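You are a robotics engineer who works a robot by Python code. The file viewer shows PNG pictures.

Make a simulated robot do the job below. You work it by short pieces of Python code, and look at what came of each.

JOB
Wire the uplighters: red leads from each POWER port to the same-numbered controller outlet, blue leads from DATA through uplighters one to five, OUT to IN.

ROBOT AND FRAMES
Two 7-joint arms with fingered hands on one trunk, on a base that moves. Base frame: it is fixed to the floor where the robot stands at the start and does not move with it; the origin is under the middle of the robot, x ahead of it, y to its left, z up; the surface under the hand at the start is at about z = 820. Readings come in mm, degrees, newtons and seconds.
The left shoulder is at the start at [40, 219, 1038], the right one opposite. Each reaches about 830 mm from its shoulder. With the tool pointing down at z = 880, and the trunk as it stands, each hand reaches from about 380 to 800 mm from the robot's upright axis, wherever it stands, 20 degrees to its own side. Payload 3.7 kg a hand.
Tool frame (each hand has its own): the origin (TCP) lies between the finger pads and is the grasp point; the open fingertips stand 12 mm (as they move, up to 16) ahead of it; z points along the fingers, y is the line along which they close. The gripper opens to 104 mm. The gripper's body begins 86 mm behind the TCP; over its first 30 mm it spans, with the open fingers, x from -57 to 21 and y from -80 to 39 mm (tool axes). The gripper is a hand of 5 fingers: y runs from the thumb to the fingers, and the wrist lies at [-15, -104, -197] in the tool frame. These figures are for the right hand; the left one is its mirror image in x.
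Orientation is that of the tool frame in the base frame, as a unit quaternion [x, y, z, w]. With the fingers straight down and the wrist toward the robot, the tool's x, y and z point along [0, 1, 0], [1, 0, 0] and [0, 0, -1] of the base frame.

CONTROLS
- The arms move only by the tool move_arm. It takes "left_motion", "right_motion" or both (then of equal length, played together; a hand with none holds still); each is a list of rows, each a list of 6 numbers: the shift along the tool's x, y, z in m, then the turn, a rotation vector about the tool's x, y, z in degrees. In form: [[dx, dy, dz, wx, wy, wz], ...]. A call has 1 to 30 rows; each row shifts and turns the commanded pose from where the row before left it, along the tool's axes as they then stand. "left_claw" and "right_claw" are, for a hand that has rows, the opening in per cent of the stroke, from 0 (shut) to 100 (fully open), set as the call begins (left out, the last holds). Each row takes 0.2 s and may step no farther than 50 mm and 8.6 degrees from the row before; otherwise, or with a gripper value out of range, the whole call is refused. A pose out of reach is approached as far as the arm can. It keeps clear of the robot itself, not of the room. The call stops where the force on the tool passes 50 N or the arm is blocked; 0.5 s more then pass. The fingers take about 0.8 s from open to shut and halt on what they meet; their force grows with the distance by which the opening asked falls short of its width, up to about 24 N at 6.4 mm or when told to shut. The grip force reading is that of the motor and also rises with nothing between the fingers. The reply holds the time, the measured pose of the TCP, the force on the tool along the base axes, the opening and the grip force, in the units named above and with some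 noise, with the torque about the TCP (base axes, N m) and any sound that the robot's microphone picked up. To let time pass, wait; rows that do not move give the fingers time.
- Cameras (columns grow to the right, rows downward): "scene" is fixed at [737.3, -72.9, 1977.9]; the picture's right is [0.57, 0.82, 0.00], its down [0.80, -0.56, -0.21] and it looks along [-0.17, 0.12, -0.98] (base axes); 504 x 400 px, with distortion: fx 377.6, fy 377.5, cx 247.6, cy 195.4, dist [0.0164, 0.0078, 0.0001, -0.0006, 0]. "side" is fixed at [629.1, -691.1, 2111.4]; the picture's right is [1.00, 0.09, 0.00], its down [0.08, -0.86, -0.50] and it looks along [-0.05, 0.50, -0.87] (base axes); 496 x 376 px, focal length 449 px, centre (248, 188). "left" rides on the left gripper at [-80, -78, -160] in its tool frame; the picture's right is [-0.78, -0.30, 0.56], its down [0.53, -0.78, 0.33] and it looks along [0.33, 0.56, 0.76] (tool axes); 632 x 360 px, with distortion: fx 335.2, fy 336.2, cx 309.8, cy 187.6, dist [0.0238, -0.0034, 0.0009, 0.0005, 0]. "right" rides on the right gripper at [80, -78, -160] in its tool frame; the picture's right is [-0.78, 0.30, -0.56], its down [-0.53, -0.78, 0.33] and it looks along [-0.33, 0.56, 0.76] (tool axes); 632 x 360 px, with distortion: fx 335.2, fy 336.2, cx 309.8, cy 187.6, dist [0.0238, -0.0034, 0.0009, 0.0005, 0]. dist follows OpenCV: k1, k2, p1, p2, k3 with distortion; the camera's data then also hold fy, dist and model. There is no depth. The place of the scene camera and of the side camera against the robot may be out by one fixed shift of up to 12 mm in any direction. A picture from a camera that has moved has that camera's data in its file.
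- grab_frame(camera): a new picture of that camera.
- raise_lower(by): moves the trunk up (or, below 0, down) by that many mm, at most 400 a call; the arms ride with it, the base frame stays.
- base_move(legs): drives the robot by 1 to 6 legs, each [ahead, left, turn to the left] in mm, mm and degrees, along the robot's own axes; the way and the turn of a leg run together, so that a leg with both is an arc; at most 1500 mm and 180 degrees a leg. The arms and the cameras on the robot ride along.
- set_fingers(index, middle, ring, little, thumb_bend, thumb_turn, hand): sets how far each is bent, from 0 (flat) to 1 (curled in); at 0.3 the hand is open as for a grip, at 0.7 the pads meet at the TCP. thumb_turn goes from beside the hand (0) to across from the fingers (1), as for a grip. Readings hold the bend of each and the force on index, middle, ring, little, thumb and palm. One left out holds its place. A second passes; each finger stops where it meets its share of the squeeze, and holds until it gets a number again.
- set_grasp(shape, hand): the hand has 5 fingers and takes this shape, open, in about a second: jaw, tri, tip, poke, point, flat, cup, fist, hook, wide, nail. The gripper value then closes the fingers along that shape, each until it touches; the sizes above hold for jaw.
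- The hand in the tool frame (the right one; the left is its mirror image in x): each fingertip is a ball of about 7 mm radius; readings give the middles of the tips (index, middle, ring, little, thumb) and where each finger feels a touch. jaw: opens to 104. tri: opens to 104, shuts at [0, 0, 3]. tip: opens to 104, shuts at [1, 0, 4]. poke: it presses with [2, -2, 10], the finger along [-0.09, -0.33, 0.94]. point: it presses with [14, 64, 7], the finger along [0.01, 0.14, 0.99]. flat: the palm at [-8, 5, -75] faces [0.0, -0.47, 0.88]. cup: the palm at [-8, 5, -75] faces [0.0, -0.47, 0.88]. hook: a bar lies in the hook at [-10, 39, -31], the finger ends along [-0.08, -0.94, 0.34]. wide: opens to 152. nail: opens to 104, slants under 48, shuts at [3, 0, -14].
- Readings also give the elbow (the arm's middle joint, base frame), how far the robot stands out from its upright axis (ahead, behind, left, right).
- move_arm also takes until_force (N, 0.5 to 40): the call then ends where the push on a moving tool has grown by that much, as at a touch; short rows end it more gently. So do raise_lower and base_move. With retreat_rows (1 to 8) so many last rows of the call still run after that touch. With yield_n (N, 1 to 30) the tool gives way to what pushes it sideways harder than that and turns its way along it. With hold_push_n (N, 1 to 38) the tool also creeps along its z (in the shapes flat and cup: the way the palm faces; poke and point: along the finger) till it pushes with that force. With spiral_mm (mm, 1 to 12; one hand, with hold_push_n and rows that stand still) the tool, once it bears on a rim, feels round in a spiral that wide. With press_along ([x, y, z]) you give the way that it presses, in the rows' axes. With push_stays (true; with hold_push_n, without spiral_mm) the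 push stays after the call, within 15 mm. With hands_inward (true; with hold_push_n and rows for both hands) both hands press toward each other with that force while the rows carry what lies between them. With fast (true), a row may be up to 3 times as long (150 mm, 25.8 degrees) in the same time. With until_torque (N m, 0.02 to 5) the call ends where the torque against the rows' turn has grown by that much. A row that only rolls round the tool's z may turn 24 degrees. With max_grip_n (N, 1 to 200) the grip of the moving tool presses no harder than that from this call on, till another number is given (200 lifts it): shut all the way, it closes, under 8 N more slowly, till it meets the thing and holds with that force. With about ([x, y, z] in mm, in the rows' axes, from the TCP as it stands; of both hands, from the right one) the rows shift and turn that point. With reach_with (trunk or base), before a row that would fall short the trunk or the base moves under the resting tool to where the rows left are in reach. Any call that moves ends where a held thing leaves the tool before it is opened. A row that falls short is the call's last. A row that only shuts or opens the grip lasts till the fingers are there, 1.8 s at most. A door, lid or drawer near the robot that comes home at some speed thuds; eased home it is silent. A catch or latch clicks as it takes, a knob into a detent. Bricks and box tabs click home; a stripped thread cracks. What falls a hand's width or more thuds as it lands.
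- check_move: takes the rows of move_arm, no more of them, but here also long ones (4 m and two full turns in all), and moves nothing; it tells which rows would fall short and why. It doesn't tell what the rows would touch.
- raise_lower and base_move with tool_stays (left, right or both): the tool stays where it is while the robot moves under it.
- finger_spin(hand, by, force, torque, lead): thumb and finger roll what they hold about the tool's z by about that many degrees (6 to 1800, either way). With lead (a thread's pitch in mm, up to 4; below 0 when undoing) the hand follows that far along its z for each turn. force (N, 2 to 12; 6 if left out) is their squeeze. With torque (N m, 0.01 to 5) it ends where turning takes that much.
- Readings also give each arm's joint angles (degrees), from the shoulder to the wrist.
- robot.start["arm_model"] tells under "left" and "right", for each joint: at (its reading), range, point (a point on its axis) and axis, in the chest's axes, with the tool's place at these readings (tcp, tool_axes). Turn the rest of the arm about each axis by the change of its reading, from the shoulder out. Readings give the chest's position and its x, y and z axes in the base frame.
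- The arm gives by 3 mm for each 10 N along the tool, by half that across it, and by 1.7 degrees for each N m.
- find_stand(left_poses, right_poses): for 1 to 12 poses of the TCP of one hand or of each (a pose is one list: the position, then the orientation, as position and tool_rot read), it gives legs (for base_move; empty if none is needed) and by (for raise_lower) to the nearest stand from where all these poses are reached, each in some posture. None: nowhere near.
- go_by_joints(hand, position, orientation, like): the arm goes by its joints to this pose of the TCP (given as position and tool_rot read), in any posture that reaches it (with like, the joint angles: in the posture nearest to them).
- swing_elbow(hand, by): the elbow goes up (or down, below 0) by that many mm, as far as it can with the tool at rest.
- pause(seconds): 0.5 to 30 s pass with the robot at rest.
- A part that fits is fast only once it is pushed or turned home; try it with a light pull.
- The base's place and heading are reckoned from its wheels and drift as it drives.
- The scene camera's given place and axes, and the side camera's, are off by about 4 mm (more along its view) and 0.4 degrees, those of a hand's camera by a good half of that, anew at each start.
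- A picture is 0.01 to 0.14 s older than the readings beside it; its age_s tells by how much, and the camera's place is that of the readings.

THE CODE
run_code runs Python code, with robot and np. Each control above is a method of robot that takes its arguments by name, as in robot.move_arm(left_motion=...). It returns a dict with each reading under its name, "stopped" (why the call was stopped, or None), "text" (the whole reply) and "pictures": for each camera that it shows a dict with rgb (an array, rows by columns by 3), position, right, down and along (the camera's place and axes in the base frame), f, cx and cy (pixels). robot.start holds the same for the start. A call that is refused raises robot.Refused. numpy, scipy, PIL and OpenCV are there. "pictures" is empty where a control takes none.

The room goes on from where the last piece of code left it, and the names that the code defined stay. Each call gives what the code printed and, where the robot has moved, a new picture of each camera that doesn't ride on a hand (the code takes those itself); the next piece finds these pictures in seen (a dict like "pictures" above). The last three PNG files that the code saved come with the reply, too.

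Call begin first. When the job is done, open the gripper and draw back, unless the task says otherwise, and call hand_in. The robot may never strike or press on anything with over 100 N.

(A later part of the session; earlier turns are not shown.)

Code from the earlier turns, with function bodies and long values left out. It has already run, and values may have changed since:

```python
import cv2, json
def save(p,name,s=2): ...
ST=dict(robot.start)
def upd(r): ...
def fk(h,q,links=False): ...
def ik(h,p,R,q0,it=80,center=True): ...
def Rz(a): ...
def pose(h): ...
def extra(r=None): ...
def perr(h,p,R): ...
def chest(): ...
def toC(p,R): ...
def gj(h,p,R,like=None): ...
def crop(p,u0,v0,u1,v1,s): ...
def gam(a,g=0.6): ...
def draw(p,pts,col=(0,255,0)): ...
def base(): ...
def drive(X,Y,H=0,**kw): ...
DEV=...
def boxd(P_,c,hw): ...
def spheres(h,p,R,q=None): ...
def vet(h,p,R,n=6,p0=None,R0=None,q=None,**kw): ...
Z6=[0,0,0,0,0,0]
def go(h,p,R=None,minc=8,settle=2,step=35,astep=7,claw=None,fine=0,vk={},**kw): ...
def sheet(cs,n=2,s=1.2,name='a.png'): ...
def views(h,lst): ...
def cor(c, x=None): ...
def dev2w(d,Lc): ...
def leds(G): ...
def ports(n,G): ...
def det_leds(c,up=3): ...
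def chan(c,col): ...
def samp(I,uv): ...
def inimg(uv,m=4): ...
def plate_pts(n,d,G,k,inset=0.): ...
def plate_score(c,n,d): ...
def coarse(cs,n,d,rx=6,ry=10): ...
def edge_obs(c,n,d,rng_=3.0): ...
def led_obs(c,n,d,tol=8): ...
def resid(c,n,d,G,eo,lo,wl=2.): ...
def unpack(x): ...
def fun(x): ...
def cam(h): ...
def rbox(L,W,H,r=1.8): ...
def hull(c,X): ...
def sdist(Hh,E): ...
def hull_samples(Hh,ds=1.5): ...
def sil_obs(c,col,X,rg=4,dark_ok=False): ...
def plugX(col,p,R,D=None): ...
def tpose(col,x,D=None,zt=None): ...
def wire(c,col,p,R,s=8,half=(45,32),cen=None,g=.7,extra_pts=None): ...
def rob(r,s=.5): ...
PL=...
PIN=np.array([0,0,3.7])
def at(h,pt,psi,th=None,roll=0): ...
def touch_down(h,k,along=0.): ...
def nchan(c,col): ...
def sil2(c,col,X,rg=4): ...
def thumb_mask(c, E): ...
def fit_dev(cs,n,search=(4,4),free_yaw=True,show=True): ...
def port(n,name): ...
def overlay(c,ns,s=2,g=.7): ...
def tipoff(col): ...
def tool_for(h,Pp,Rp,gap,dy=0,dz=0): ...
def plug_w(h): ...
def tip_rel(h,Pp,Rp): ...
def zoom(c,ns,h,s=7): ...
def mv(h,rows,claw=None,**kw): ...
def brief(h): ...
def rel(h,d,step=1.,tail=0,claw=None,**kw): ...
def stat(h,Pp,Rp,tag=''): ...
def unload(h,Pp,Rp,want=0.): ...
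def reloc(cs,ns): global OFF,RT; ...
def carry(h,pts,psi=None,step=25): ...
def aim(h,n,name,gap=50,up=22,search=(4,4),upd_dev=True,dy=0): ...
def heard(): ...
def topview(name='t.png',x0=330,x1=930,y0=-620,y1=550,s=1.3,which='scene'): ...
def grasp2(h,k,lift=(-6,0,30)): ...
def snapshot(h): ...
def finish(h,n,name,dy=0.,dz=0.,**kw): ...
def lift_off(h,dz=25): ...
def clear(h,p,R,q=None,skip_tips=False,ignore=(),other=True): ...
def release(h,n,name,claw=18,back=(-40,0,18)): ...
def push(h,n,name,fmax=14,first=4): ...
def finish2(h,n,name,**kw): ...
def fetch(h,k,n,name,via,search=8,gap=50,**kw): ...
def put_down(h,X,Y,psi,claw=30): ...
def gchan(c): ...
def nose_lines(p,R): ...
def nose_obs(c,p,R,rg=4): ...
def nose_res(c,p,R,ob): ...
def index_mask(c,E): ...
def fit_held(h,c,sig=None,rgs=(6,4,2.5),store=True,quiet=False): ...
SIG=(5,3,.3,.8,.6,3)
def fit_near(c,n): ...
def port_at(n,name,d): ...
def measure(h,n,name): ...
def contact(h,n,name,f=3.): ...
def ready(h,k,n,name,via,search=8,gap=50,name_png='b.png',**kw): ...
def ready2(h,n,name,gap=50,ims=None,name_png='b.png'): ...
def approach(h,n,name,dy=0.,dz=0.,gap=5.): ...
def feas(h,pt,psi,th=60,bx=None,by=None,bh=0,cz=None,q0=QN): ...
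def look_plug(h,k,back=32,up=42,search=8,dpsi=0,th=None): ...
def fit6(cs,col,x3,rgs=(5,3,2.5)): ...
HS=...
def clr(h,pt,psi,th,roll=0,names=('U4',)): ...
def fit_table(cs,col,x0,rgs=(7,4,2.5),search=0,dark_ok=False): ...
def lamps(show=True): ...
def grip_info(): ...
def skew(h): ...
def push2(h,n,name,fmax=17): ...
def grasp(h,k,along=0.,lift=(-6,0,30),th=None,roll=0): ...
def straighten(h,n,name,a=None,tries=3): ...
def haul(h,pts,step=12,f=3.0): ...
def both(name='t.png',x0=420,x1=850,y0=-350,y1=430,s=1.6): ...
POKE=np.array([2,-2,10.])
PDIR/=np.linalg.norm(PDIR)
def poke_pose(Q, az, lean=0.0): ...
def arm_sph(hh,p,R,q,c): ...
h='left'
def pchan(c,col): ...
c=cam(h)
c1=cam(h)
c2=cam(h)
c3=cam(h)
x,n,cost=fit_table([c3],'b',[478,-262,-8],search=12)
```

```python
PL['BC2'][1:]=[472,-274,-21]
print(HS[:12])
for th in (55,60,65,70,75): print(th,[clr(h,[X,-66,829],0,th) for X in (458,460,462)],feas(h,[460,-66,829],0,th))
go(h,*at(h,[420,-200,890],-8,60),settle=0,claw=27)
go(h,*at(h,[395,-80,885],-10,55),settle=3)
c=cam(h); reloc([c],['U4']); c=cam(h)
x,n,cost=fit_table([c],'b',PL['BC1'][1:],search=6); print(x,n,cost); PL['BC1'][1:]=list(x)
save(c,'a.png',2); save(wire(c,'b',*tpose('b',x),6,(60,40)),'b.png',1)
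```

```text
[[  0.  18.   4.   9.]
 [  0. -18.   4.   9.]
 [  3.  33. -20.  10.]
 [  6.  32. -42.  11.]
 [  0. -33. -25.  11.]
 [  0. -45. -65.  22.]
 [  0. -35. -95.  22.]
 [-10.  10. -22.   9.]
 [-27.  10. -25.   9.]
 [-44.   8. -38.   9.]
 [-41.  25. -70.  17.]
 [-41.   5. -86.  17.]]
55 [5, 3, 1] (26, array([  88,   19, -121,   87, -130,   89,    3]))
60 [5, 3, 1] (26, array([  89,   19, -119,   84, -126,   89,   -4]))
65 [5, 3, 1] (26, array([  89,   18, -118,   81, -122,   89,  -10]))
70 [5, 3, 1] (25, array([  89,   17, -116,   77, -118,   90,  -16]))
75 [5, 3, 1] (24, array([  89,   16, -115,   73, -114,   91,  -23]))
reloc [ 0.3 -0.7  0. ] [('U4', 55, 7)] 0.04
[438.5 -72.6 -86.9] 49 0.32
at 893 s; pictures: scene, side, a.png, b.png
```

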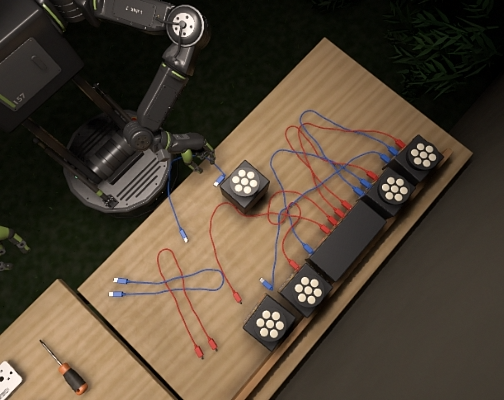

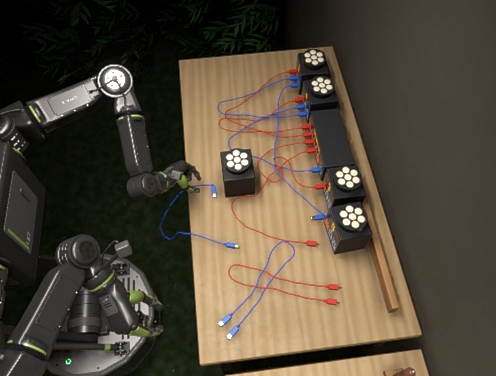

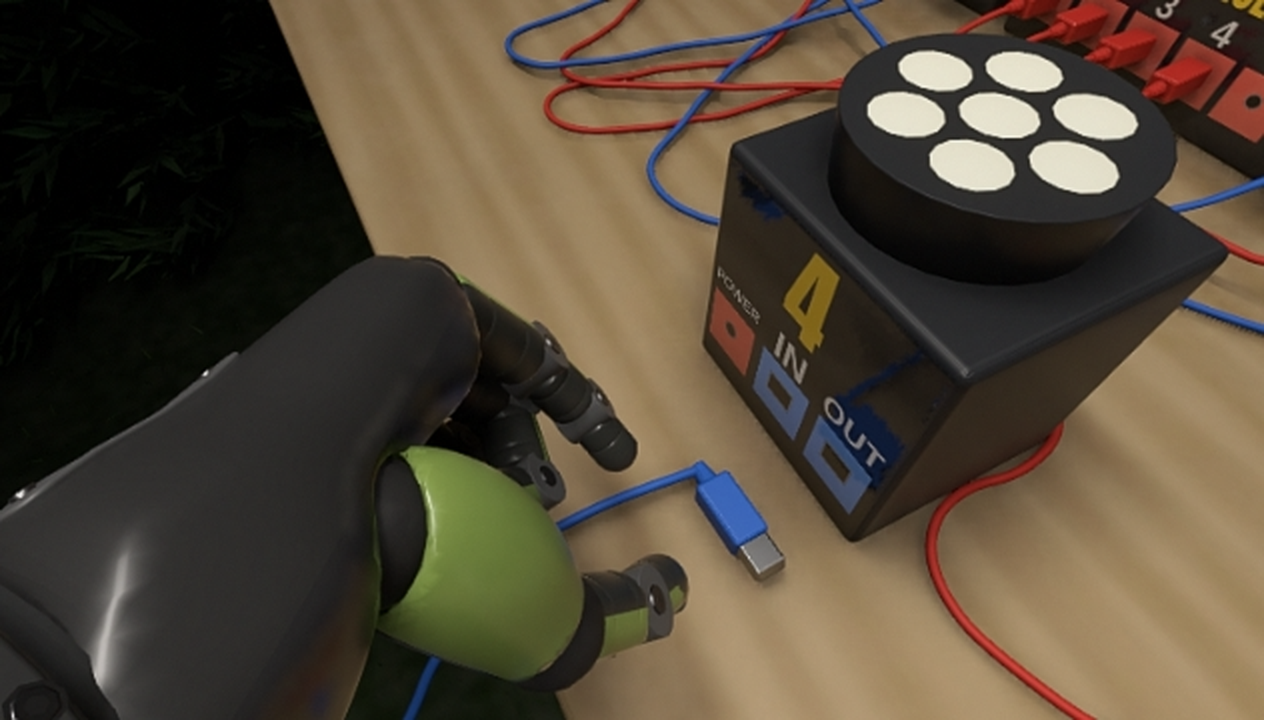

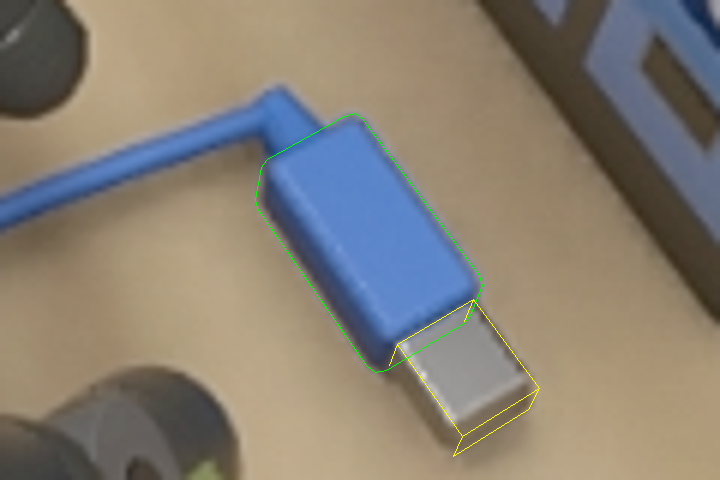

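```python
go(h,*at(h,[452,-66,862],0,72),settle=0,claw=2,minc=5)
go(h,*at(h,[459.5,-66,842],0,72),settle=2,step=7,minc=2)
print(ST[h+'_fingertips'])
r=rel(h,[0,0,-17],until_force=2.); brief(h); p,R=pose(h); print(p+R@PIN,ST.get(h+'_touch'))
c1=cam(h)
if r['stopped'] and (p+R@PIN)[2]<832:
    rel(h,[0,0,1.5],tail=0); z=(p+R@PIN)[2]+1.5
    go(h,*at(h,[446,-66,z],5,72),settle=0,step=4,minc=-5,until_force=4)
    go(h,*at(h,[428,-68,z],24,72),settle=1,step=4,astep=4,minc=-5,until_force=4); brief(h)
    c2=cam(h)
    rel(h,[5,2,0],step=3); rel(h,[0,0,30],step=8,tail=2)
    c3=cam(h); sheet([crop(c,230,150,450,330,3) for c in(c1,c2,c3)],3,.8,'a.png')
both('t.png',330,600,-350,100,2.)
```

```text
[[-1.9, 5.3, 3.5], [9.1, -4.4, -55.9], [25.0, -6.8, -62.5], [36.5, -7.8, -67.8], [1.1, -5.1, 1.5]]
  >> stopped in row 15 (force) 
l t 898.8 p [459.7 -67.7 832.7] F [0.2 0.1 1.1] w 1.4 ff [0.0, 0.1, 0.1, 0.1, 1.3, 0.0] q [  87   17 -113   75 -118   92  -20]
[460.8 -67.7 829.2] [None, None, None, None, [6.2, -9.8, 10.8]]
l t 902.1 p [426.8 -68.5 833.1] F [ 0.7  0.3 -0.3] w 2.9 ff [0.1, 0.0, 0.0, 0.0, 0.0, 0.0] q [  84   12 -108   67 -109  104   -3]
at 905 s; pictures: scene, side, a.png, t.png
```

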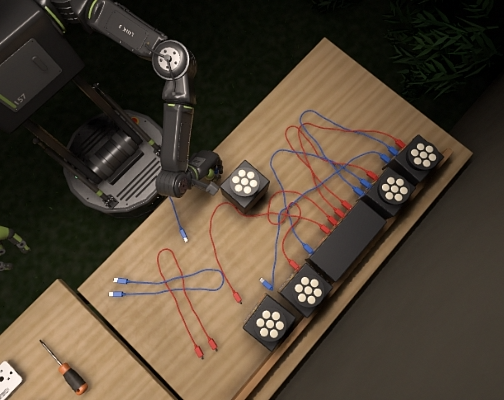

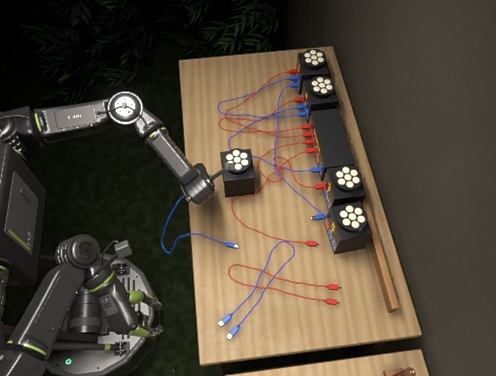

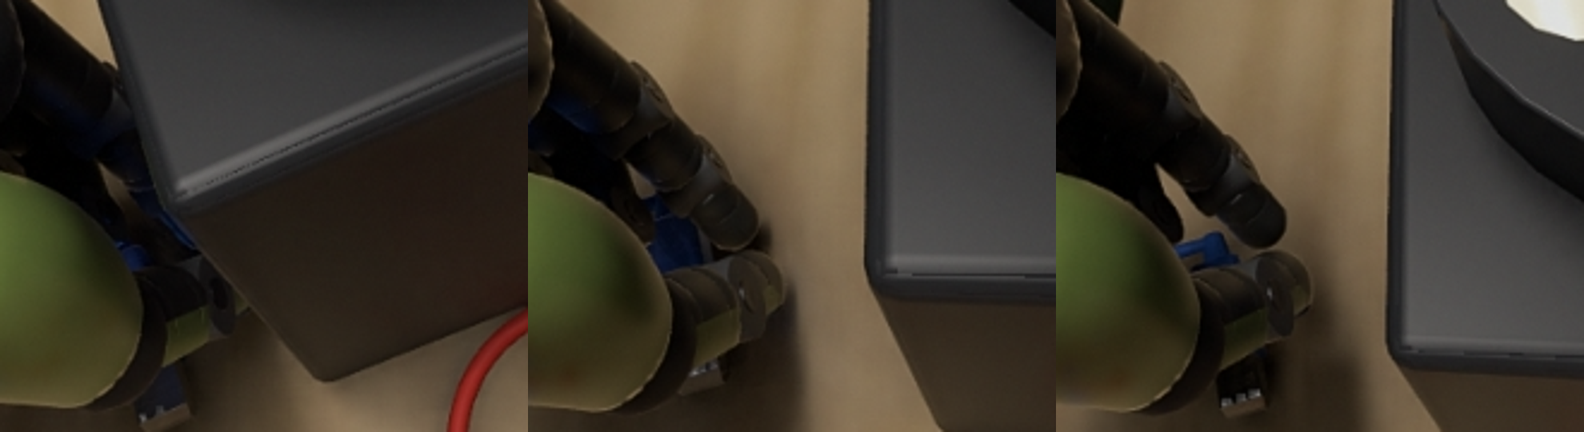

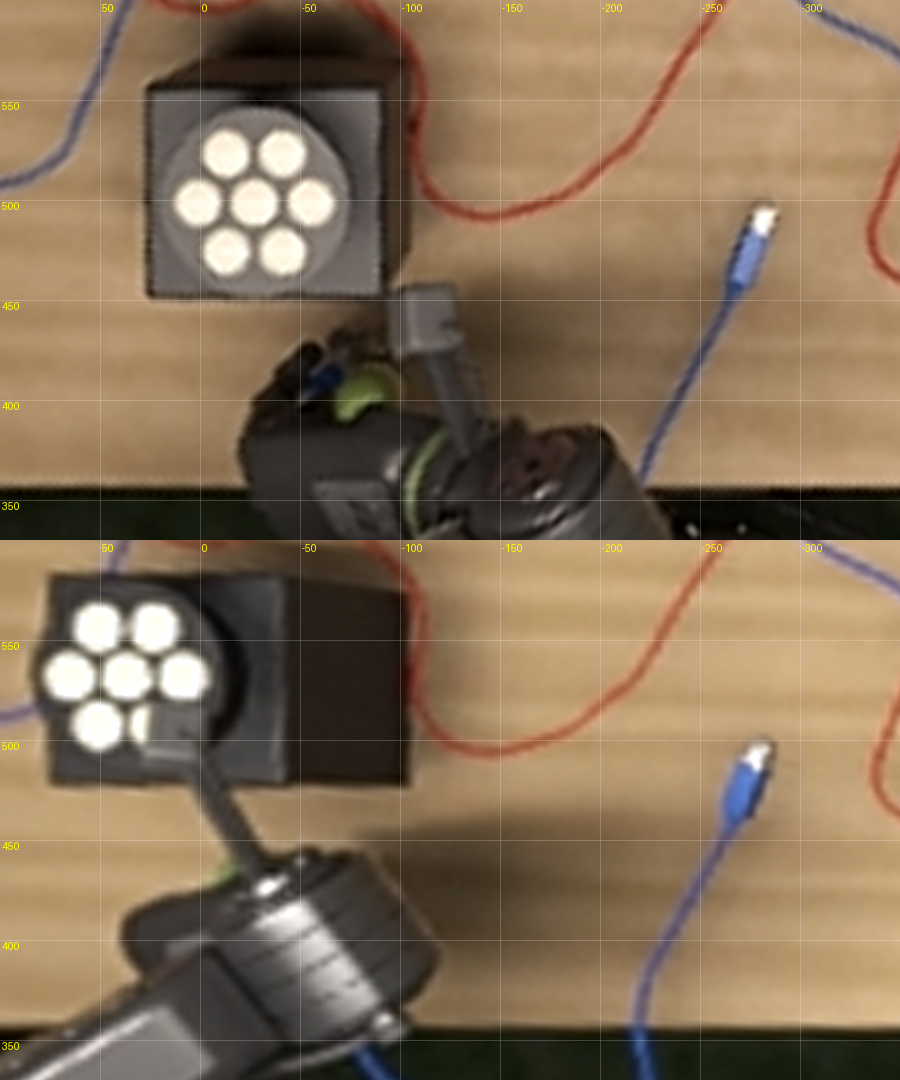

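```python
go(h,*at(h,[405,-62,875],0,60),settle=0,claw=27,minc=4)
PL['BC1'][1:]=[412,-76,-72]
c,w=look_plug(h,'BC1',search=12); brief(h)
save(c,'a.png',2); save(w,'b.png',1)
print(clr(h,[PL['BC1'][1],PL['BC1'][2],828],PL['BC1'][3],60))
```

```text
BC1 fit [414.7 -72.1 -71.4] n 68 cost 0.21 shift [2.7 3.9 0.6]
l t 909.4 p [393.1 -47.3 864.7] F [ 0.5 -0.   0. ] w 27.3 ff [0.0, 0.1, 0.1, 0.0, 0.1, 0.0] q [  94   58 -121  113 -150   37  -61]
19
at 909 s; pictures: scene, side, a.png, b.png
```

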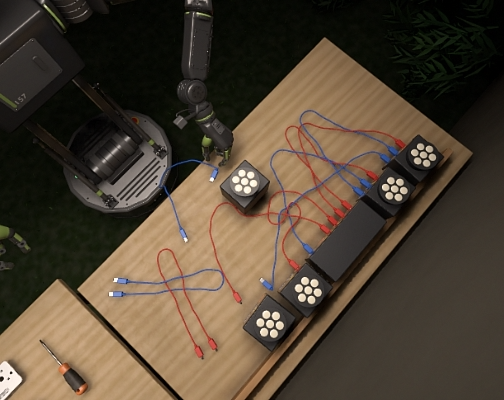

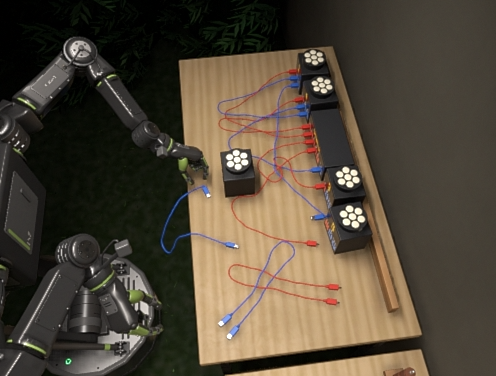

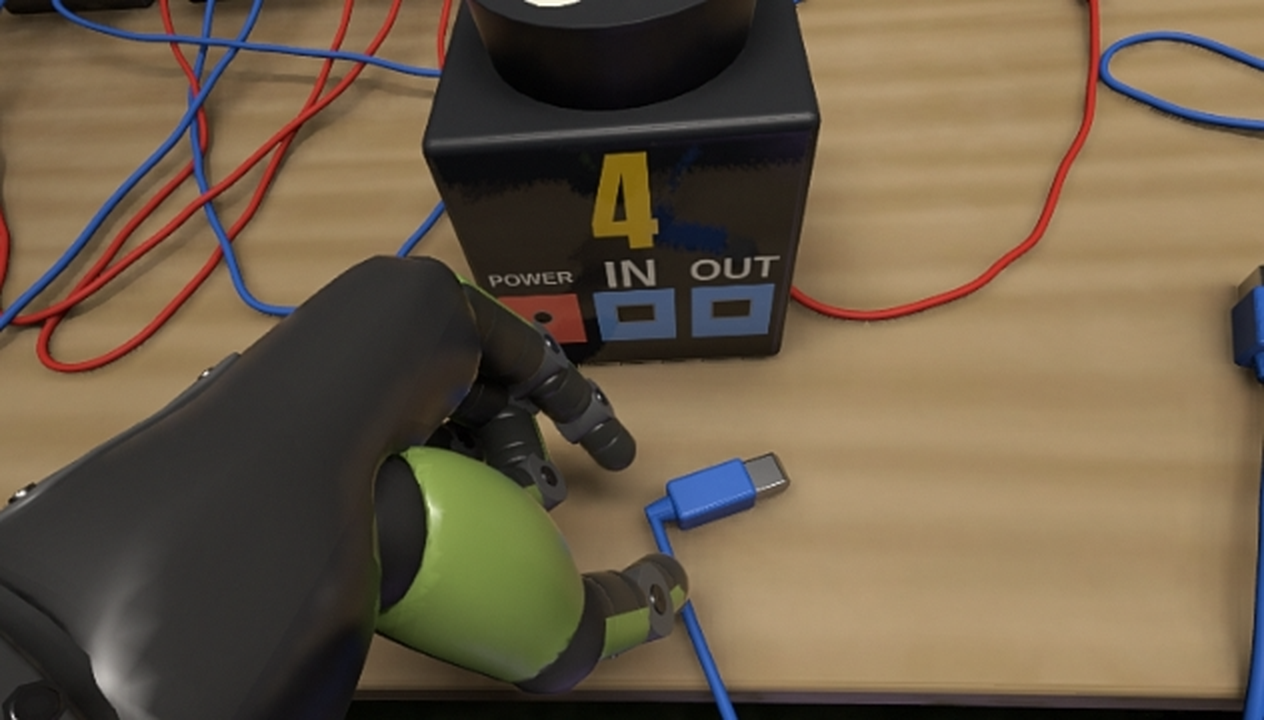

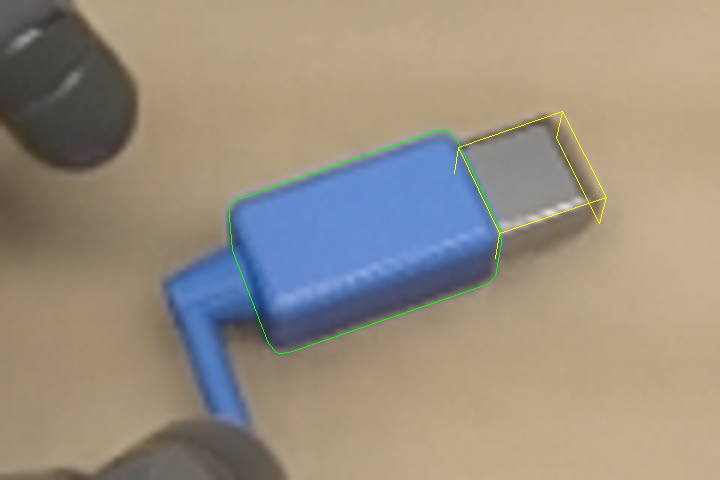

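```python
c,w=grasp(h,'BC1',lift=(0,0,22))
carry(h,[(400,-60,868,-40),(400,-49,872,0)],step=15); brief(h)
c=cam(h); w2=fit_held(h,c,sig=SIG)
sheet([w,w2],2,.8,'b.png'); save(c,'a.png',1.6)
print(POKE,PDIR)
```

```text
>> stopped in row 8 (force) 
touch: pinch [ 0.1  0.4 10.3] [None, None, None, None, [5.1, -23.9, 11.7]]
closed F [-0.4 -0.   0.2]
l t 918.6 p [414.8 -69.2 854.6] F [-0.1  0.3 -0.2] w 11.3 ff [10.1, 0.1, 0.0, 0.0, 10.1, 0.0] q [  91   53 -118  108 -151   39  -59]
[[-1.2, 8.1, 4.6], None, None, None, [-0.1, -7.2, 2.9]]
held fit [-0.7 -0.3  0.   0.2  0.  -1.5] n 73 16 cost 0.023
l t 922.1 p [399.6 -49.7 876.6] F [-0.6  0.1  0.3] w 11.5 ff [9.7, 0.0, 0.0, 0.1, 9.6, 0.1] q [  90   28 -112  103 -128  103    0]
held fit [-0.5  0.8 -0.  -0.1  0.   1.7] n 75 16 cost 0.029
[ 2. -2. 10.] [-0.1 -0.3  0.9]
at 922 s; pictures: scene, side, b.png, a.png
```

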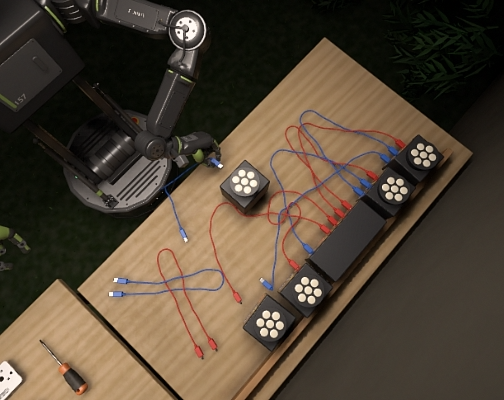

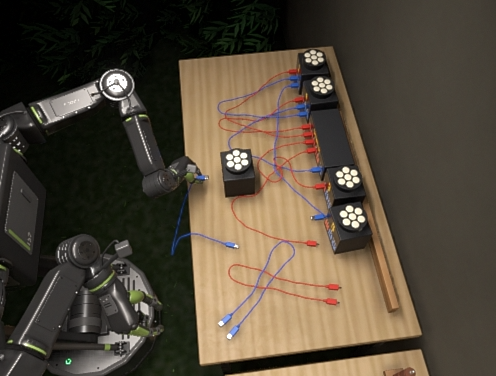

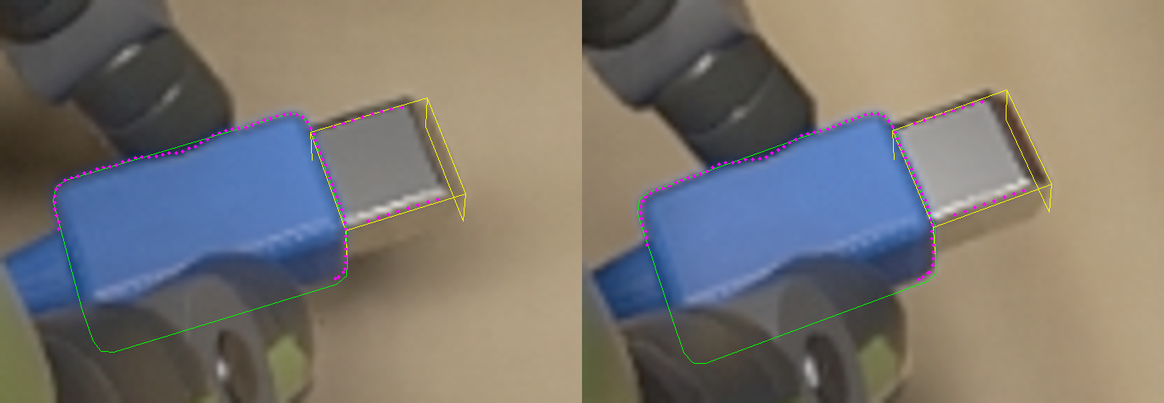

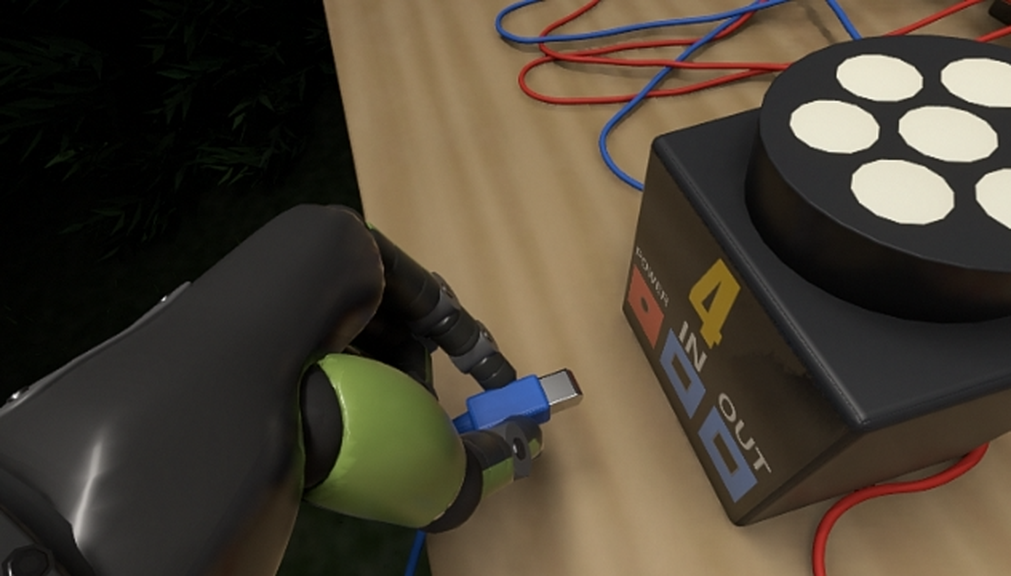

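```python
def twoarm(bx,by,cz,Q,az,lean,ports_=('IN',),qr0=[85,9,-85,45,-29,81,103],th=60):
    c=np.array([bx+2,by,cz],float); pr,Rr=poke_pose(Q,az,lean)
    qr,e,ea,mg=ik('right',pr-c,Rr,np.array(qr0,float),80); out=[('R',round(e,1),round(mg),np.round(qr).astype(int).tolist())]
    Pr,rr=arm_sph('right',pr,Rr,qr,c)
    for nm in ports_:
        Pp,Rp=port('U4',nm)
        for d,up in((75,20),(16,0)):
            p,R=at('left',Pp+[-d,0,up],0,th); q,e,ea,mg=ik('left',p-c,R,np.array(ST['left_joint angles']),80)
            Pl,rl=arm_sph('left',p,R,q,c); D=np.linalg.norm(Pl[:,None]-Pr[None],axis=2)-rl[:,None]-rr[None]
            out.append((nm,d,round(e,1),round(mg),round(D.min()),np.round(q).astype(int).tolist()))
    return out
for b in [(30,-120,1100),(0,-120,1100),(0,-120,1160),(-30,-120,1160),(0,-60,1130),(0,-180,1130),(30,-60,1130)]:
    print(b); 
    for o in twoarm(*b,[530,-49,956],110,-6): print('   ',o)
print(ST['right_joint angles'],chest()[0])
```

```text
(30, -120, 1100)
    ('R', np.float64(0.0), 32, [88, 9, -86, 48, -33, 79, 105])
    ('IN', 75, np.float64(0.0), 19, 105, [116, -4, -122, 121, -88, 95, 37])
    ('IN', 16, np.float64(0.0), 19, 66, [110, -1, -124, 111, -96, 96, 27])
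(0, -120, 1100)
    ('R', np.float64(0.0), 23, [88, 0, -83, 27, -35, 89, 100])
    ('IN', 75, np.float64(0.0), 20, 76, [115, -2, -123, 117, -91, 95, 31])
    ('IN', 16, np.float64(0.0), 19, 66, [108, 1, -124, 106, -99, 96, 21])
(0, -120, 1160)
    ('R', np.float64(0.0), 21, [82, -2, -82, 23, -39, 88, 94])
    ('IN', 75, np.float64(0.0), 19, 76, [104, -3, -126, 113, -99, 96, 35])
    ('IN', 16, np.float64(0.0), 18, 66, [98, 0, -126, 101, -107, 97, 23])
(-30, -120, 1160)
    ('R', np.float64(22.6), 15, [83, -4, -81, 17, -39, 91, 92])
    ('IN', 75, np.float64(0.0), 18, 58, [103, -1, -126, 108, -102, 97, 29])
    ('IN', 16, np.float64(0.0), 19, 59, [96, 1, -124, 96, -109, 96, 17])
(0, -60, 1130)
    ('R', np.float64(0.0), 26, [85, 10, -85, 36, -34, 89, 97])
    ('IN', 75, np.float64(0.0), 12, 63, [107, -11, -121, 105, -91, 98, 31])
    ('IN', 16, np.float64(0.0), 14, 66, [101, -9, -122, 93, -99, 99, 21])
(0, -180, 1130)
    ('R', np.float64(9.0), 13, [85, -10, -76, 17, -43, 88, 98])
    ('IN', 75, np.float64(0.0), 19, 81, [110, 7, -128, 124, -101, 95, 34])
    ('IN', 16, np.float64(0.0), 19, 66, [104, 11, -127, 112, -109, 96, 22])
(30, -60, 1130)
    ('R', np.float64(0.0), 35, [85, 18, -86, 53, -33, 80, 101])
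    ('IN', 75, np.float64(0.0), 10, 89, [108, -13, -120, 109, -88, 98, 37])
    ('IN', 16, np.float64(0.0), 13, 66, [102, -10, -122, 99, -97, 99, 27])
[141.3, 52.4, -118.4, 132.2, -101.0, 108.0, -12.5] [-123.  -248.4 1154.8]
at 922 s; pictures: none, as the robot has not moved
```

```python
p0,R0=pose(h)
drive(25,-125,tool_stays='left'); brief(h)
r=upd(robot.raise_lower(by=float(1110-chest()[0][2]),tool_stays='left')); print(r['stopped'],extra(r)); brief(h); print(chest()[0],perr(h,p0,R0))
mv(h,[Z6]*2); c=cam(h); reloc([c],['U4']); c=cam(h); w2=fit_held(h,c,sig=SIG)
print(pose('right'),lamps(False))
save(overlay(c,['U4']),'a.png',1)
```

```text
drive [  23.  -117.5    0.2] None ['left_touch: [[-0.6, 7.3, 3.1], -, -, -, [0.1, -7.2, 2.9]]']
l t 926.9 p [403.  -47.9 876.1] F [ 0.6 -0.3 -0.2] w 11.8 ff [10.1, 0.1, 0.1, 0.0, 10.1, 0.1] q [  91    4 -113  115 -107  114   35]
None ['left_touch: [[-1.7, 8.0, 3.7], -, -, -, [-2.1, -7.6, 3.4]]']
l t 928.4 p [402.9 -48.1 876.5] F [ 1.2 -0.3 -1. ] w 11.8 ff [9.4, 0.0, 0.0, 0.0, 9.4, 0.0] q [  97    4 -110  118 -100  115   34]
[  26.9 -120.7 1112.1] (array([ 3.3,  1.6, -0.1]), array([0., 0., 0.]))
reloc [ 3.4 -0.7 -0.1] [('U4', 36, 4)] 0.11
held fit [ 0.6 -0.5 -0.  -0.3  0.   2.1] n 68 16 cost 0.038
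(array([ 443.9, -414.9, 1083.4]), array([[ 0.8,  0. ,  0.6],
       [ 0. , -1. ,  0. ],
       [ 0.6,  0. , -0.8]])) {('scene', 'U3'): array([ 794.8, -154.3,    0.1]), ('scene', 'U5'): array([ 776.9, -288. ,    4.1]), ('scene', 'U4'): array([473.1, -49.9,   0.2]), ('side', 'U1'): array([795.2, 215.1,   2. ]), ('side', 'U3'): array([ 795.1, -154.3,   -0.2]), ('side', 'U5'): array([ 776.7, -289.6,    4.7]), ('side', 'U4'): array([471.7, -49.2,   0. ])}
at 930 s; pictures: scene, side, a.png
```

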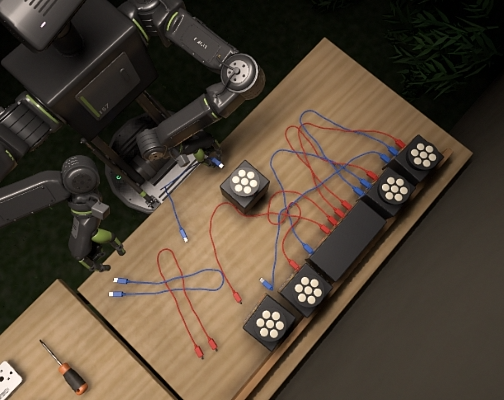

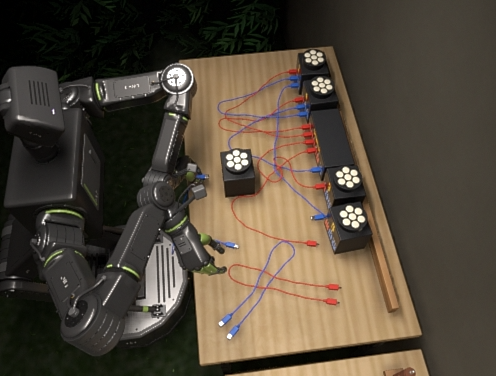

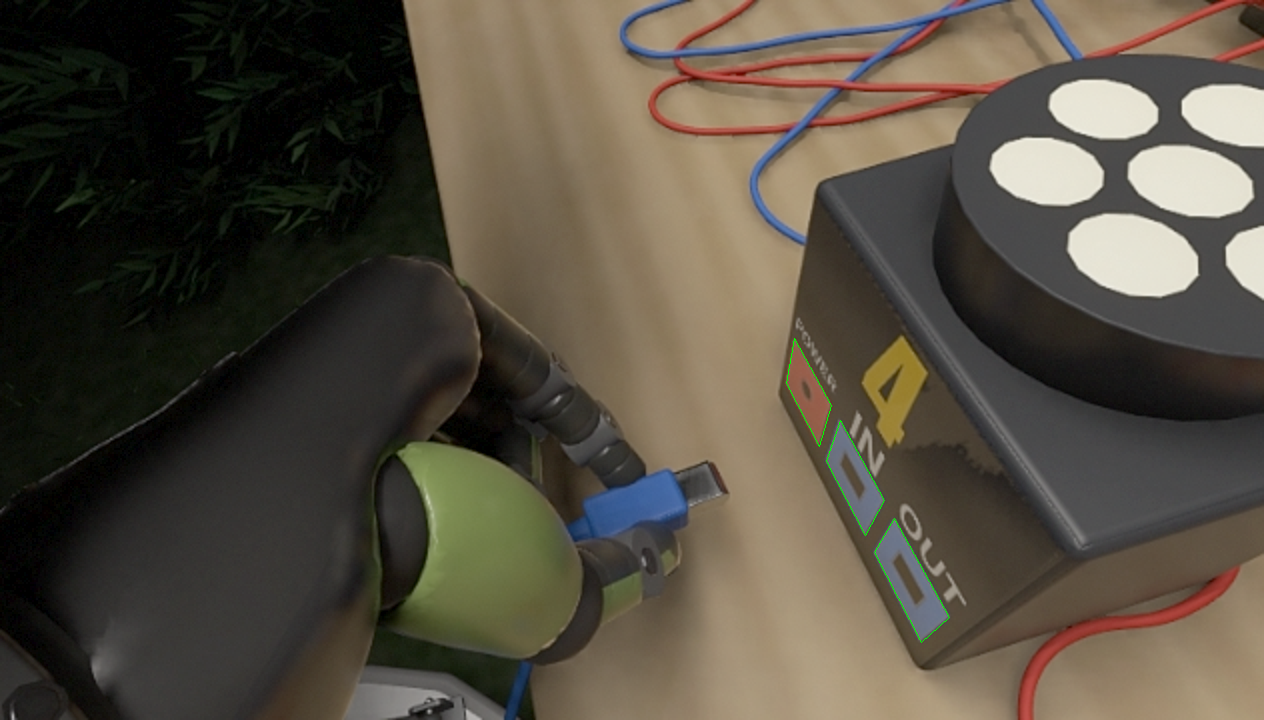

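```python
def jpath(hh,q1,n=12):
    c,C=chest(); q0=np.array(ST[hh+'_joint angles']); out=[]
    for t in np.linspace(0,1,n):
        q=q0+(np.array(q1)-q0)*t; f=fk(hh,q,True); p=C@f[0]+c; R=C@f[1]
        out.append((np.round(p).astype(int).tolist(),clear(hh,p,R,q)))
    return out
pr,Rr=poke_pose([590,-300,1060],110,-6)
q1,e,ea,mg=ik('right',*toC(pr,Rr),np.array([88,9,-86,48,-33,79,105.]),80); print(q1,e,mg)
for o in jpath('right',q1): print(o)
p2,R2=poke_pose([530,-49,990],110,-6); print(vet('right',p2,R2,p0=pr,R0=Rr,q=q1))
```

```text
[ 98.7  11.8 -83.4   2.  -35.1 115.   88.8] 16.436975085886502 0.0
([444, -416, 1085], (150.9, 'other', 21))
([473, -415, 1096], (177.8, 'other', 21))
([498, -412, 1104], (210.6, 'other', 21))
([519, -404, 1109], (221.5, 'other', 11))
([538, -394, 1111], (215.6, 'other', 28))
([553, -381, 1110], (205.5, 'other', 28))
([565, -365, 1106], (195.0, 'other', 28))
([574, -348, 1101], (184.2, 'other', 28))
([582, -330, 1095], (173.2, 'other', 28))
([588, -312, 1088], (162.3, 'other', 28))
([593, -297, 1079], (151.4, 'other', 28))
([597, -285, 1070], (136.1, 'other', 29))
((22.4, 'U4lamp', 1), np.float64(21.9), 0, array([ 90.6,   7.5, -86.5,  43.6, -30.8,  81.4, 105.4]))
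at 930 s; pictures: none, as the robot has not moved
```

```python
for Q in ([520,-150,1030],[500,-200,1030],[530,-100,1030],[540,-60,1030]):
    pr,Rr=poke_pose(Q,110,-6)
    q1,e,ea,mg=ik('right',*toC(pr,Rr),np.array([88,9,-86,48,-33,79,105.]),80); print(Q,q1,e,mg, min([o[1] for o in jpath('right',q1)]))
    print('   ',vet('right',p2,R2,p0=pr,R0=Rr,q=q1))
```

```text
[520, -150, 1030] [ 95.3  23.  -88.5  55.3 -26.5  86.  106.3] 1.3923737144427707e-13 29.016043339370697 (70.5, 'other', 3)
    ((22.4, 'U4lamp', 1), np.float64(0.0), 30, array([ 90.7,   7.5, -86.7,  43.6, -30.6,  81.4, 105.3]))
[500, -200, 1030] [ 95.8  32.4 -89.1  64.2 -25.7  86.4 106. ] 3.515571301265078e-13 28.56778780817173 (74.0, 'other', 2)
    ((22.4, 'U4lamp', 1), np.float64(0.0), 30, array([ 90.7,   7.5, -87. ,  43.6, -30.3,  81.3, 105.3]))
[530, -100, 1030] [ 94.9  14.5 -87.5  47.7 -27.6  85.3 106.9] 3.280830577698224e-13 29.736837440397707 (65.1, 'other', 3)
    ((22.4, 'U4lamp', 1), np.float64(0.0), 30, array([ 90.6,   7.5, -86.5,  43.6, -30.8,  81.4, 105.4]))
[540, -60, 1030] [ 94.5   5.6 -85.9  37.  -29.3  87.1 106.3] 1.7171041084785901e-13 27.913818673047373 (62.4, 'U4lamp', 1)
    ((22.4, 'U4lamp', 1), np.float64(0.0), 29, array([ 90.4,   7.5, -86.1,  43.6, -31.2,  81.5, 105.5]))
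at 930 s; pictures: none, as the robot has not moved
```

```python
r=upd(robot.set_grasp(shape='poke',hand='right')); print(r['stopped'],ST['right_fingertips'])
pr,Rr=poke_pose([515,-170,1035],110,-6)
q1,e,ea,mg=ik('right',*toC(pr,Rr),np.array([88,9,-86,48,-33,79,105.]),80)
gj('right',pr,Rr,q1); brief('right'); brief('left')
go('right',*poke_pose([530,-49,1010],110,-6),settle=0,step=25)
go('right',*poke_pose([530,-49,975],110,-6),settle=2,step=15,minc=3); brief('right')
p,R=pose('right'); print(p+R@np.array(ST['right_fingertips'][0]))
sheet([cam('left'),cam('right')],2,1.2,'a.png')
```

```text
None [[1.7, 2.9, 3.8], [-8.8, -2.8, -45.5], [-25.2, -6.5, -53.2], [-38.1, -7.7, -54.6], [11.9, 0.2, -38.2]]
  >> None ['left_touch: [[-0.7, 9.2, 3.9], -, -, -, [-1.3, -7.1, 2.8]]']
r t 934.7 p [ 517.8 -169.5 1043.4] F [-0.2 -0.2  0.4] w 0.3 ff [0.0, 0.0, 0.0, 0.0, 0.1, 0.0] q [ 97  27 -90  59 -24  86 106]
l t 934.7 p [399.5 -47.4 876.8] F [-0.1  0.   0.3] w 11.7 ff [9.6, 0.0, 0.0, 0.0, 9.6, 0.0] q [  97    4 -110  118 -100  115   34]
r t 937.7 p [532.3 -49.3 984.7] F [-0.1  0.2 -0.4] w 0.3 ff [0.0, 0.1, 0.1, 0.0, 0.0, 0.1] q [ 91   9 -91  46 -27  79 104]
[528.8 -48.9 982.6]
at 938 s; pictures: scene, side, a.png
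```

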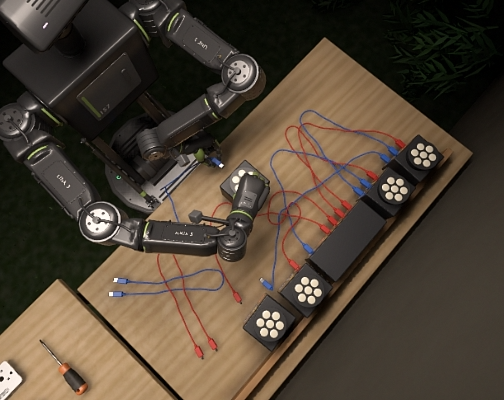

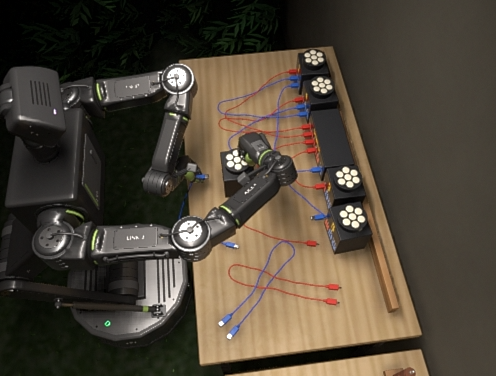

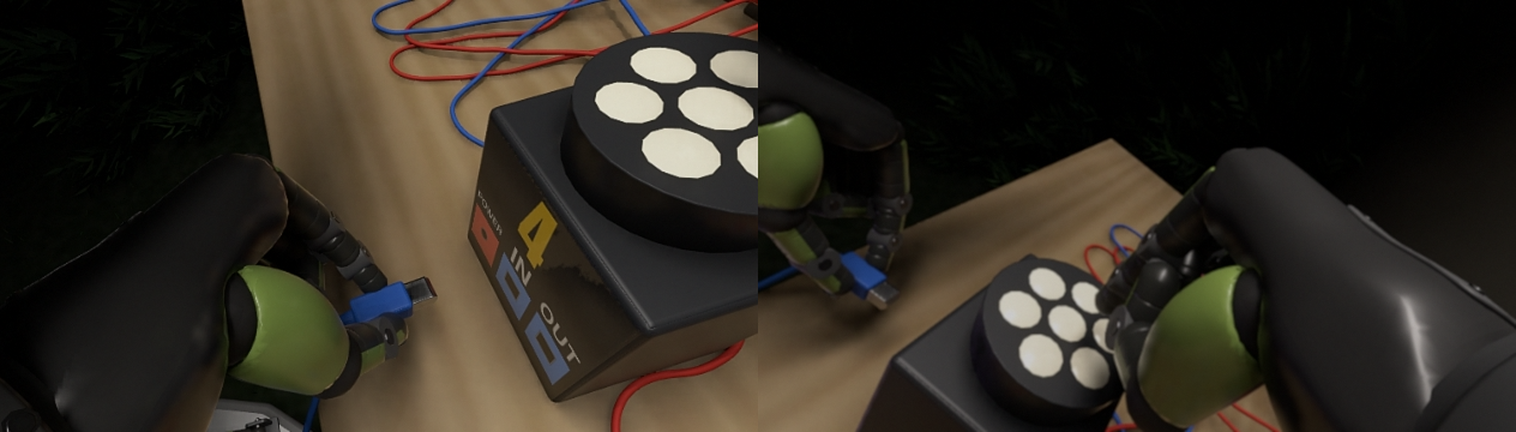

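```python
r=rel('right',[0,0,-26],step=2,until_force=2.5); brief('right'); p,R=pose('right'); print(p+R@np.array(ST['right_fingertips'][0]),ST.get('right_touch'))
if r['stopped']:
    r=mv('right',[Z6]*8,hold_push_n=20,push_stays=True); brief('right'); print(ST.get('right_touch'),ST['right_fingertips'])
    p,R=pose('right'); print(p+R@np.array(ST['right_fingertips'][0]))
    print(r['text'][:600])
sheet([overlay(cam('left'),['U4']),cv2.resize(cam('right')['rgb'],(1264,720))],2,.6,'a.png')
```

```text
>> stopped in row 13 (force) 
r t 940.8 p [532.4 -48.9 963.7] F [-0.5 -0.1  1.7] w 0.3 ff [1.3, 0.0, 0.1, 0.1, 0.0, 0.1] q [ 89   9 -91  46 -27  78 102]
[529.7 -47.7 962.1] [[1.3, -2.1, 7.8], None, None, None, None]
  >>  ['right_still pressing with: 20']
r t 942.7 p [532.3 -48.6 963.3] F [-0.6 -3.6 20.8] w 0.3 ff [20.4, 0.0, 0.0, 0.1, 0.0, 0.0] q [ 89   8 -91  45 -27  78 101]
[[-3.2, 2.6, 10.0], None, None, None, None] [[1.9, 1.1, 2.5], [-9.0, -3.7, -47.0], [-24.8, -7.2, -55.3], [-37.2, -9.4, -60.7], [6.0, -2.8, -42.0]]
[529.6 -47.4 961.8]
time: 942.7
left_position: [411.0, 33.1, 877.3]
left_tool_rot: [-0.116, 0.959, 0.032, 0.255]
left_contact_force: [-0.5, 0.0, 0.5]
left_mean force: [0.03, -0.06, -0.03]
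left_torque: [0.01, 0.0, -0.01]
left_gripper_width: 11.6
left_grip_force: 10.6
left_shape: tip
left_bend: [0.66, 1.0, 1.0, 1.0, 0.66, 1.0]
left_finger forces: [9.8, 0.0, 0.1, 0.0, 9.8, 0.0]
left_fingertips: [[-1.6, 12.7, 4.6], [8.6, -2.2, -59.2], [24.7, -4.0, -66.0], [37.4, -5.4, -70.0], [-0.3, -12.1, 2.7]]
left_touch: [[-0.7, 8.1, 4.0], -, -, -, [0.1, -7.6, 3.3]]
left_joint angles: [97.4, 4.5, -109.9, 118.1, -99.9, 115.2, 33.9]
at 943 s; pictures: scene, side, a.png
```

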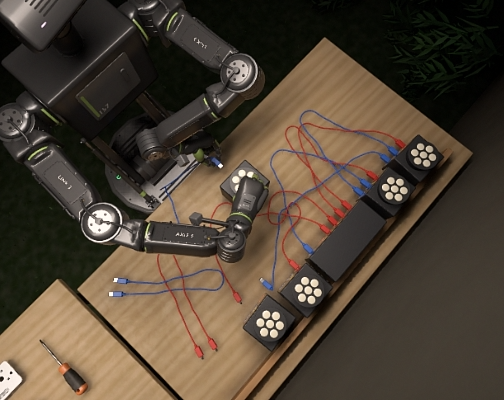

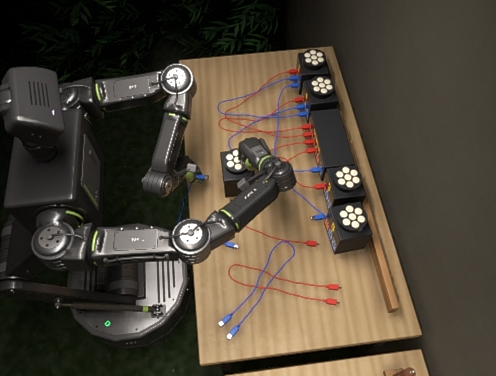

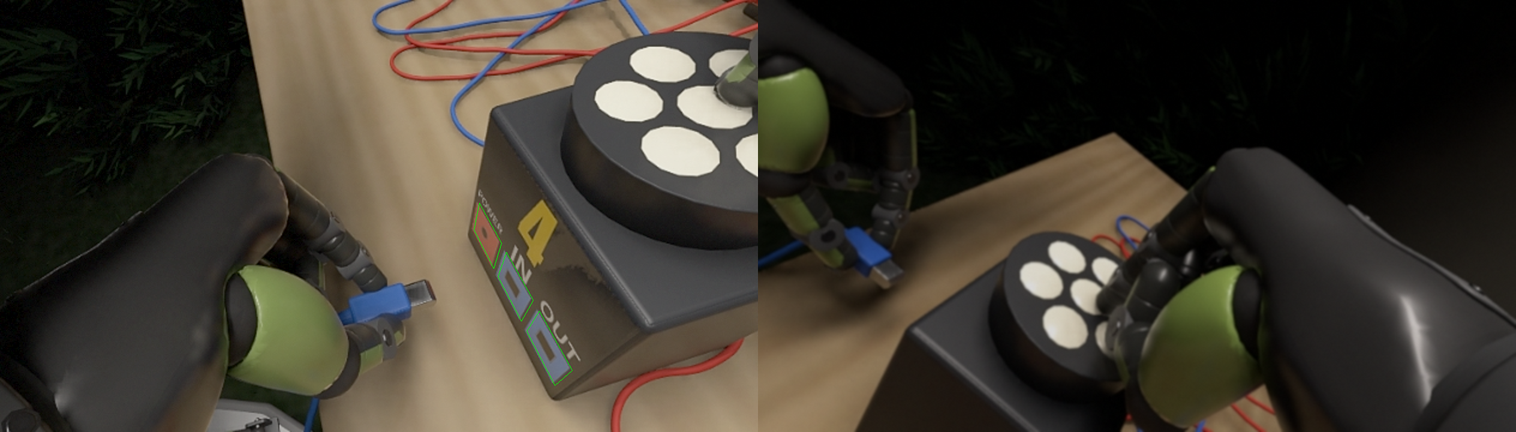

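```python
_mv0=mv
def mv(h,rows,claw=None,**kw):
    a={h+'_motion':rows}
    if claw is not None: a[h+'_claw']=claw
    r=upd(robot.move_arm(**a,**kw)); e=[l for l in extra(r) if '_touch' not in l and l!=r['stopped'] and 'still pressing' not in l]
    st=r['stopped']
    if st and 'changed by as much' in st: st=st.split('(')[0]+'(force)'
    if st or e: print('  >>',st or '',e or '')
    return r
ready2(h,'U4','IN',gap=42); brief('right'); print(DEV['U4'])
```

```text
held fit [ 0.3 -1.9 -0.1 -0.3  0.   0. ] n 69 16 cost 0.032
U4 fit [470.9 -48.9   0. ] shift [-0.9  0.1  0. ] dz -0.58 edges 40 leds 3 cost 0.17
  seen: tip [-10.6   2.8  -0. ] ang [0.4 0.1 1.4] dev shift [-0.   0.2] 33
  seen: tip [-7.4 -0.4  1.2] ang [0.6 0.  1.4] dev shift [0.1 1.1] 28
  >> stopped in row 14 (force) 
first tip [3.3 2.8 1. ] F [-0.8 -0.1  0.1] ff [16.1, 0.1, 0.0, 0.0, 16.9, 0.1] w 11.6
  seen: tip [3.3 0.9 1. ] ang [ 1.   0.  -1.3] dev shift [0. 0.] 0
r t 950.5 p [532.1 -47.6 963. ] F [ 0.9 -1.1 20.3] w 0.3 ff [20.6, 0.0, 0.0, 0.0, 0.0, 0.1] q [ 89   8 -91  45 -27  78 101]
[np.float64(470.90659857643044), np.float64(-48.88723972237359), np.float64(0.026188996938455934)]
at 950 s; pictures: scene, side, b.png
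```

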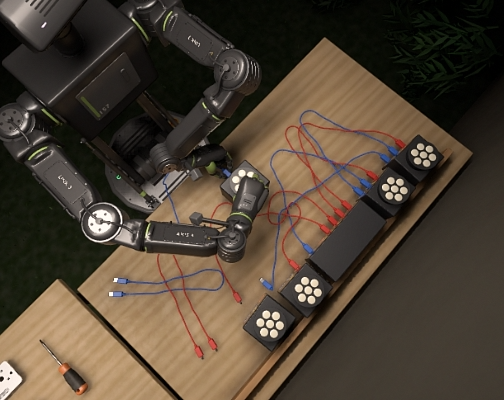

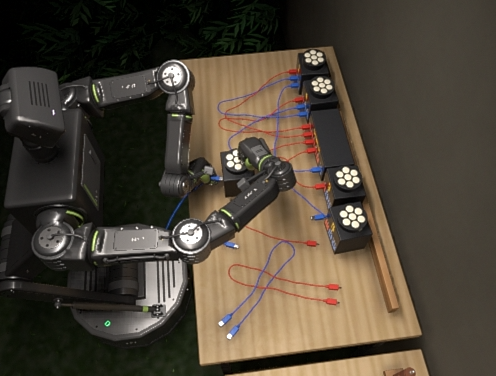

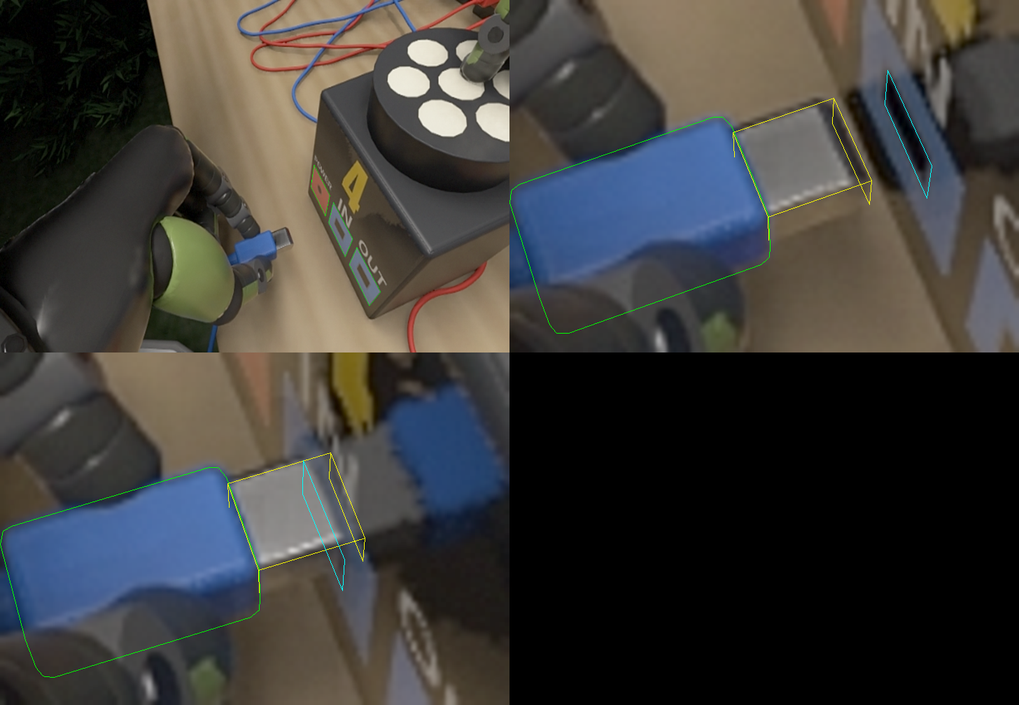

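```python
res=finish2(h,'U4','IN'); brief('right'); print(DEV['U4'])
```

```text
>>  ['heard: snap']
5.5/0.2:[-3.4 -0.6  1.6]k-0.6 6.5/0.8:[-3.  -1.2  0.4]k-1.5 8.5/1.6:[-4.1 -1.7  0.7]k0.0 10.1/0.5:[-6.1 -1.4  1.2]k-0.9 11.3/1.5:[-8.4 -0.3  0.9]k0.0 11.8/1.5:[-11.5  -0.9   0.4]k0.3 13.0/0.6:[-8.4 -1.5  2.5]k0.3 14.5/0.7:[-9.  -1.1  3. ]k0.3S
RESULT snap
l t 966.3 p [457.9 -49.1 859.6] F [-1.   0.2  0.1] w 17.7 ff [0.1, 0.1, 0.0, 0.0, 0.0, 0.0] q [ 103    2 -120  107 -102  103   24]
U4 fit [471.1 -48.7   0.1] shift [0.2 0.1 0.1] dz -0.1 edges 28 leds 4 cost 0.04
r t 968.8 p [529.2 -45.5 964.3] F [-4.5  1.6 21.7] w 0.3 ff [21.5, 0.0, 0.0, 0.1, 0.1, 0.0] q [ 89   8 -91  45 -27  78 101]
[np.float64(471.13483297741953), np.float64(-48.73779558664996), np.float64(0.13845556290169733)]
at 969 s; pictures: scene, side, a.png
```

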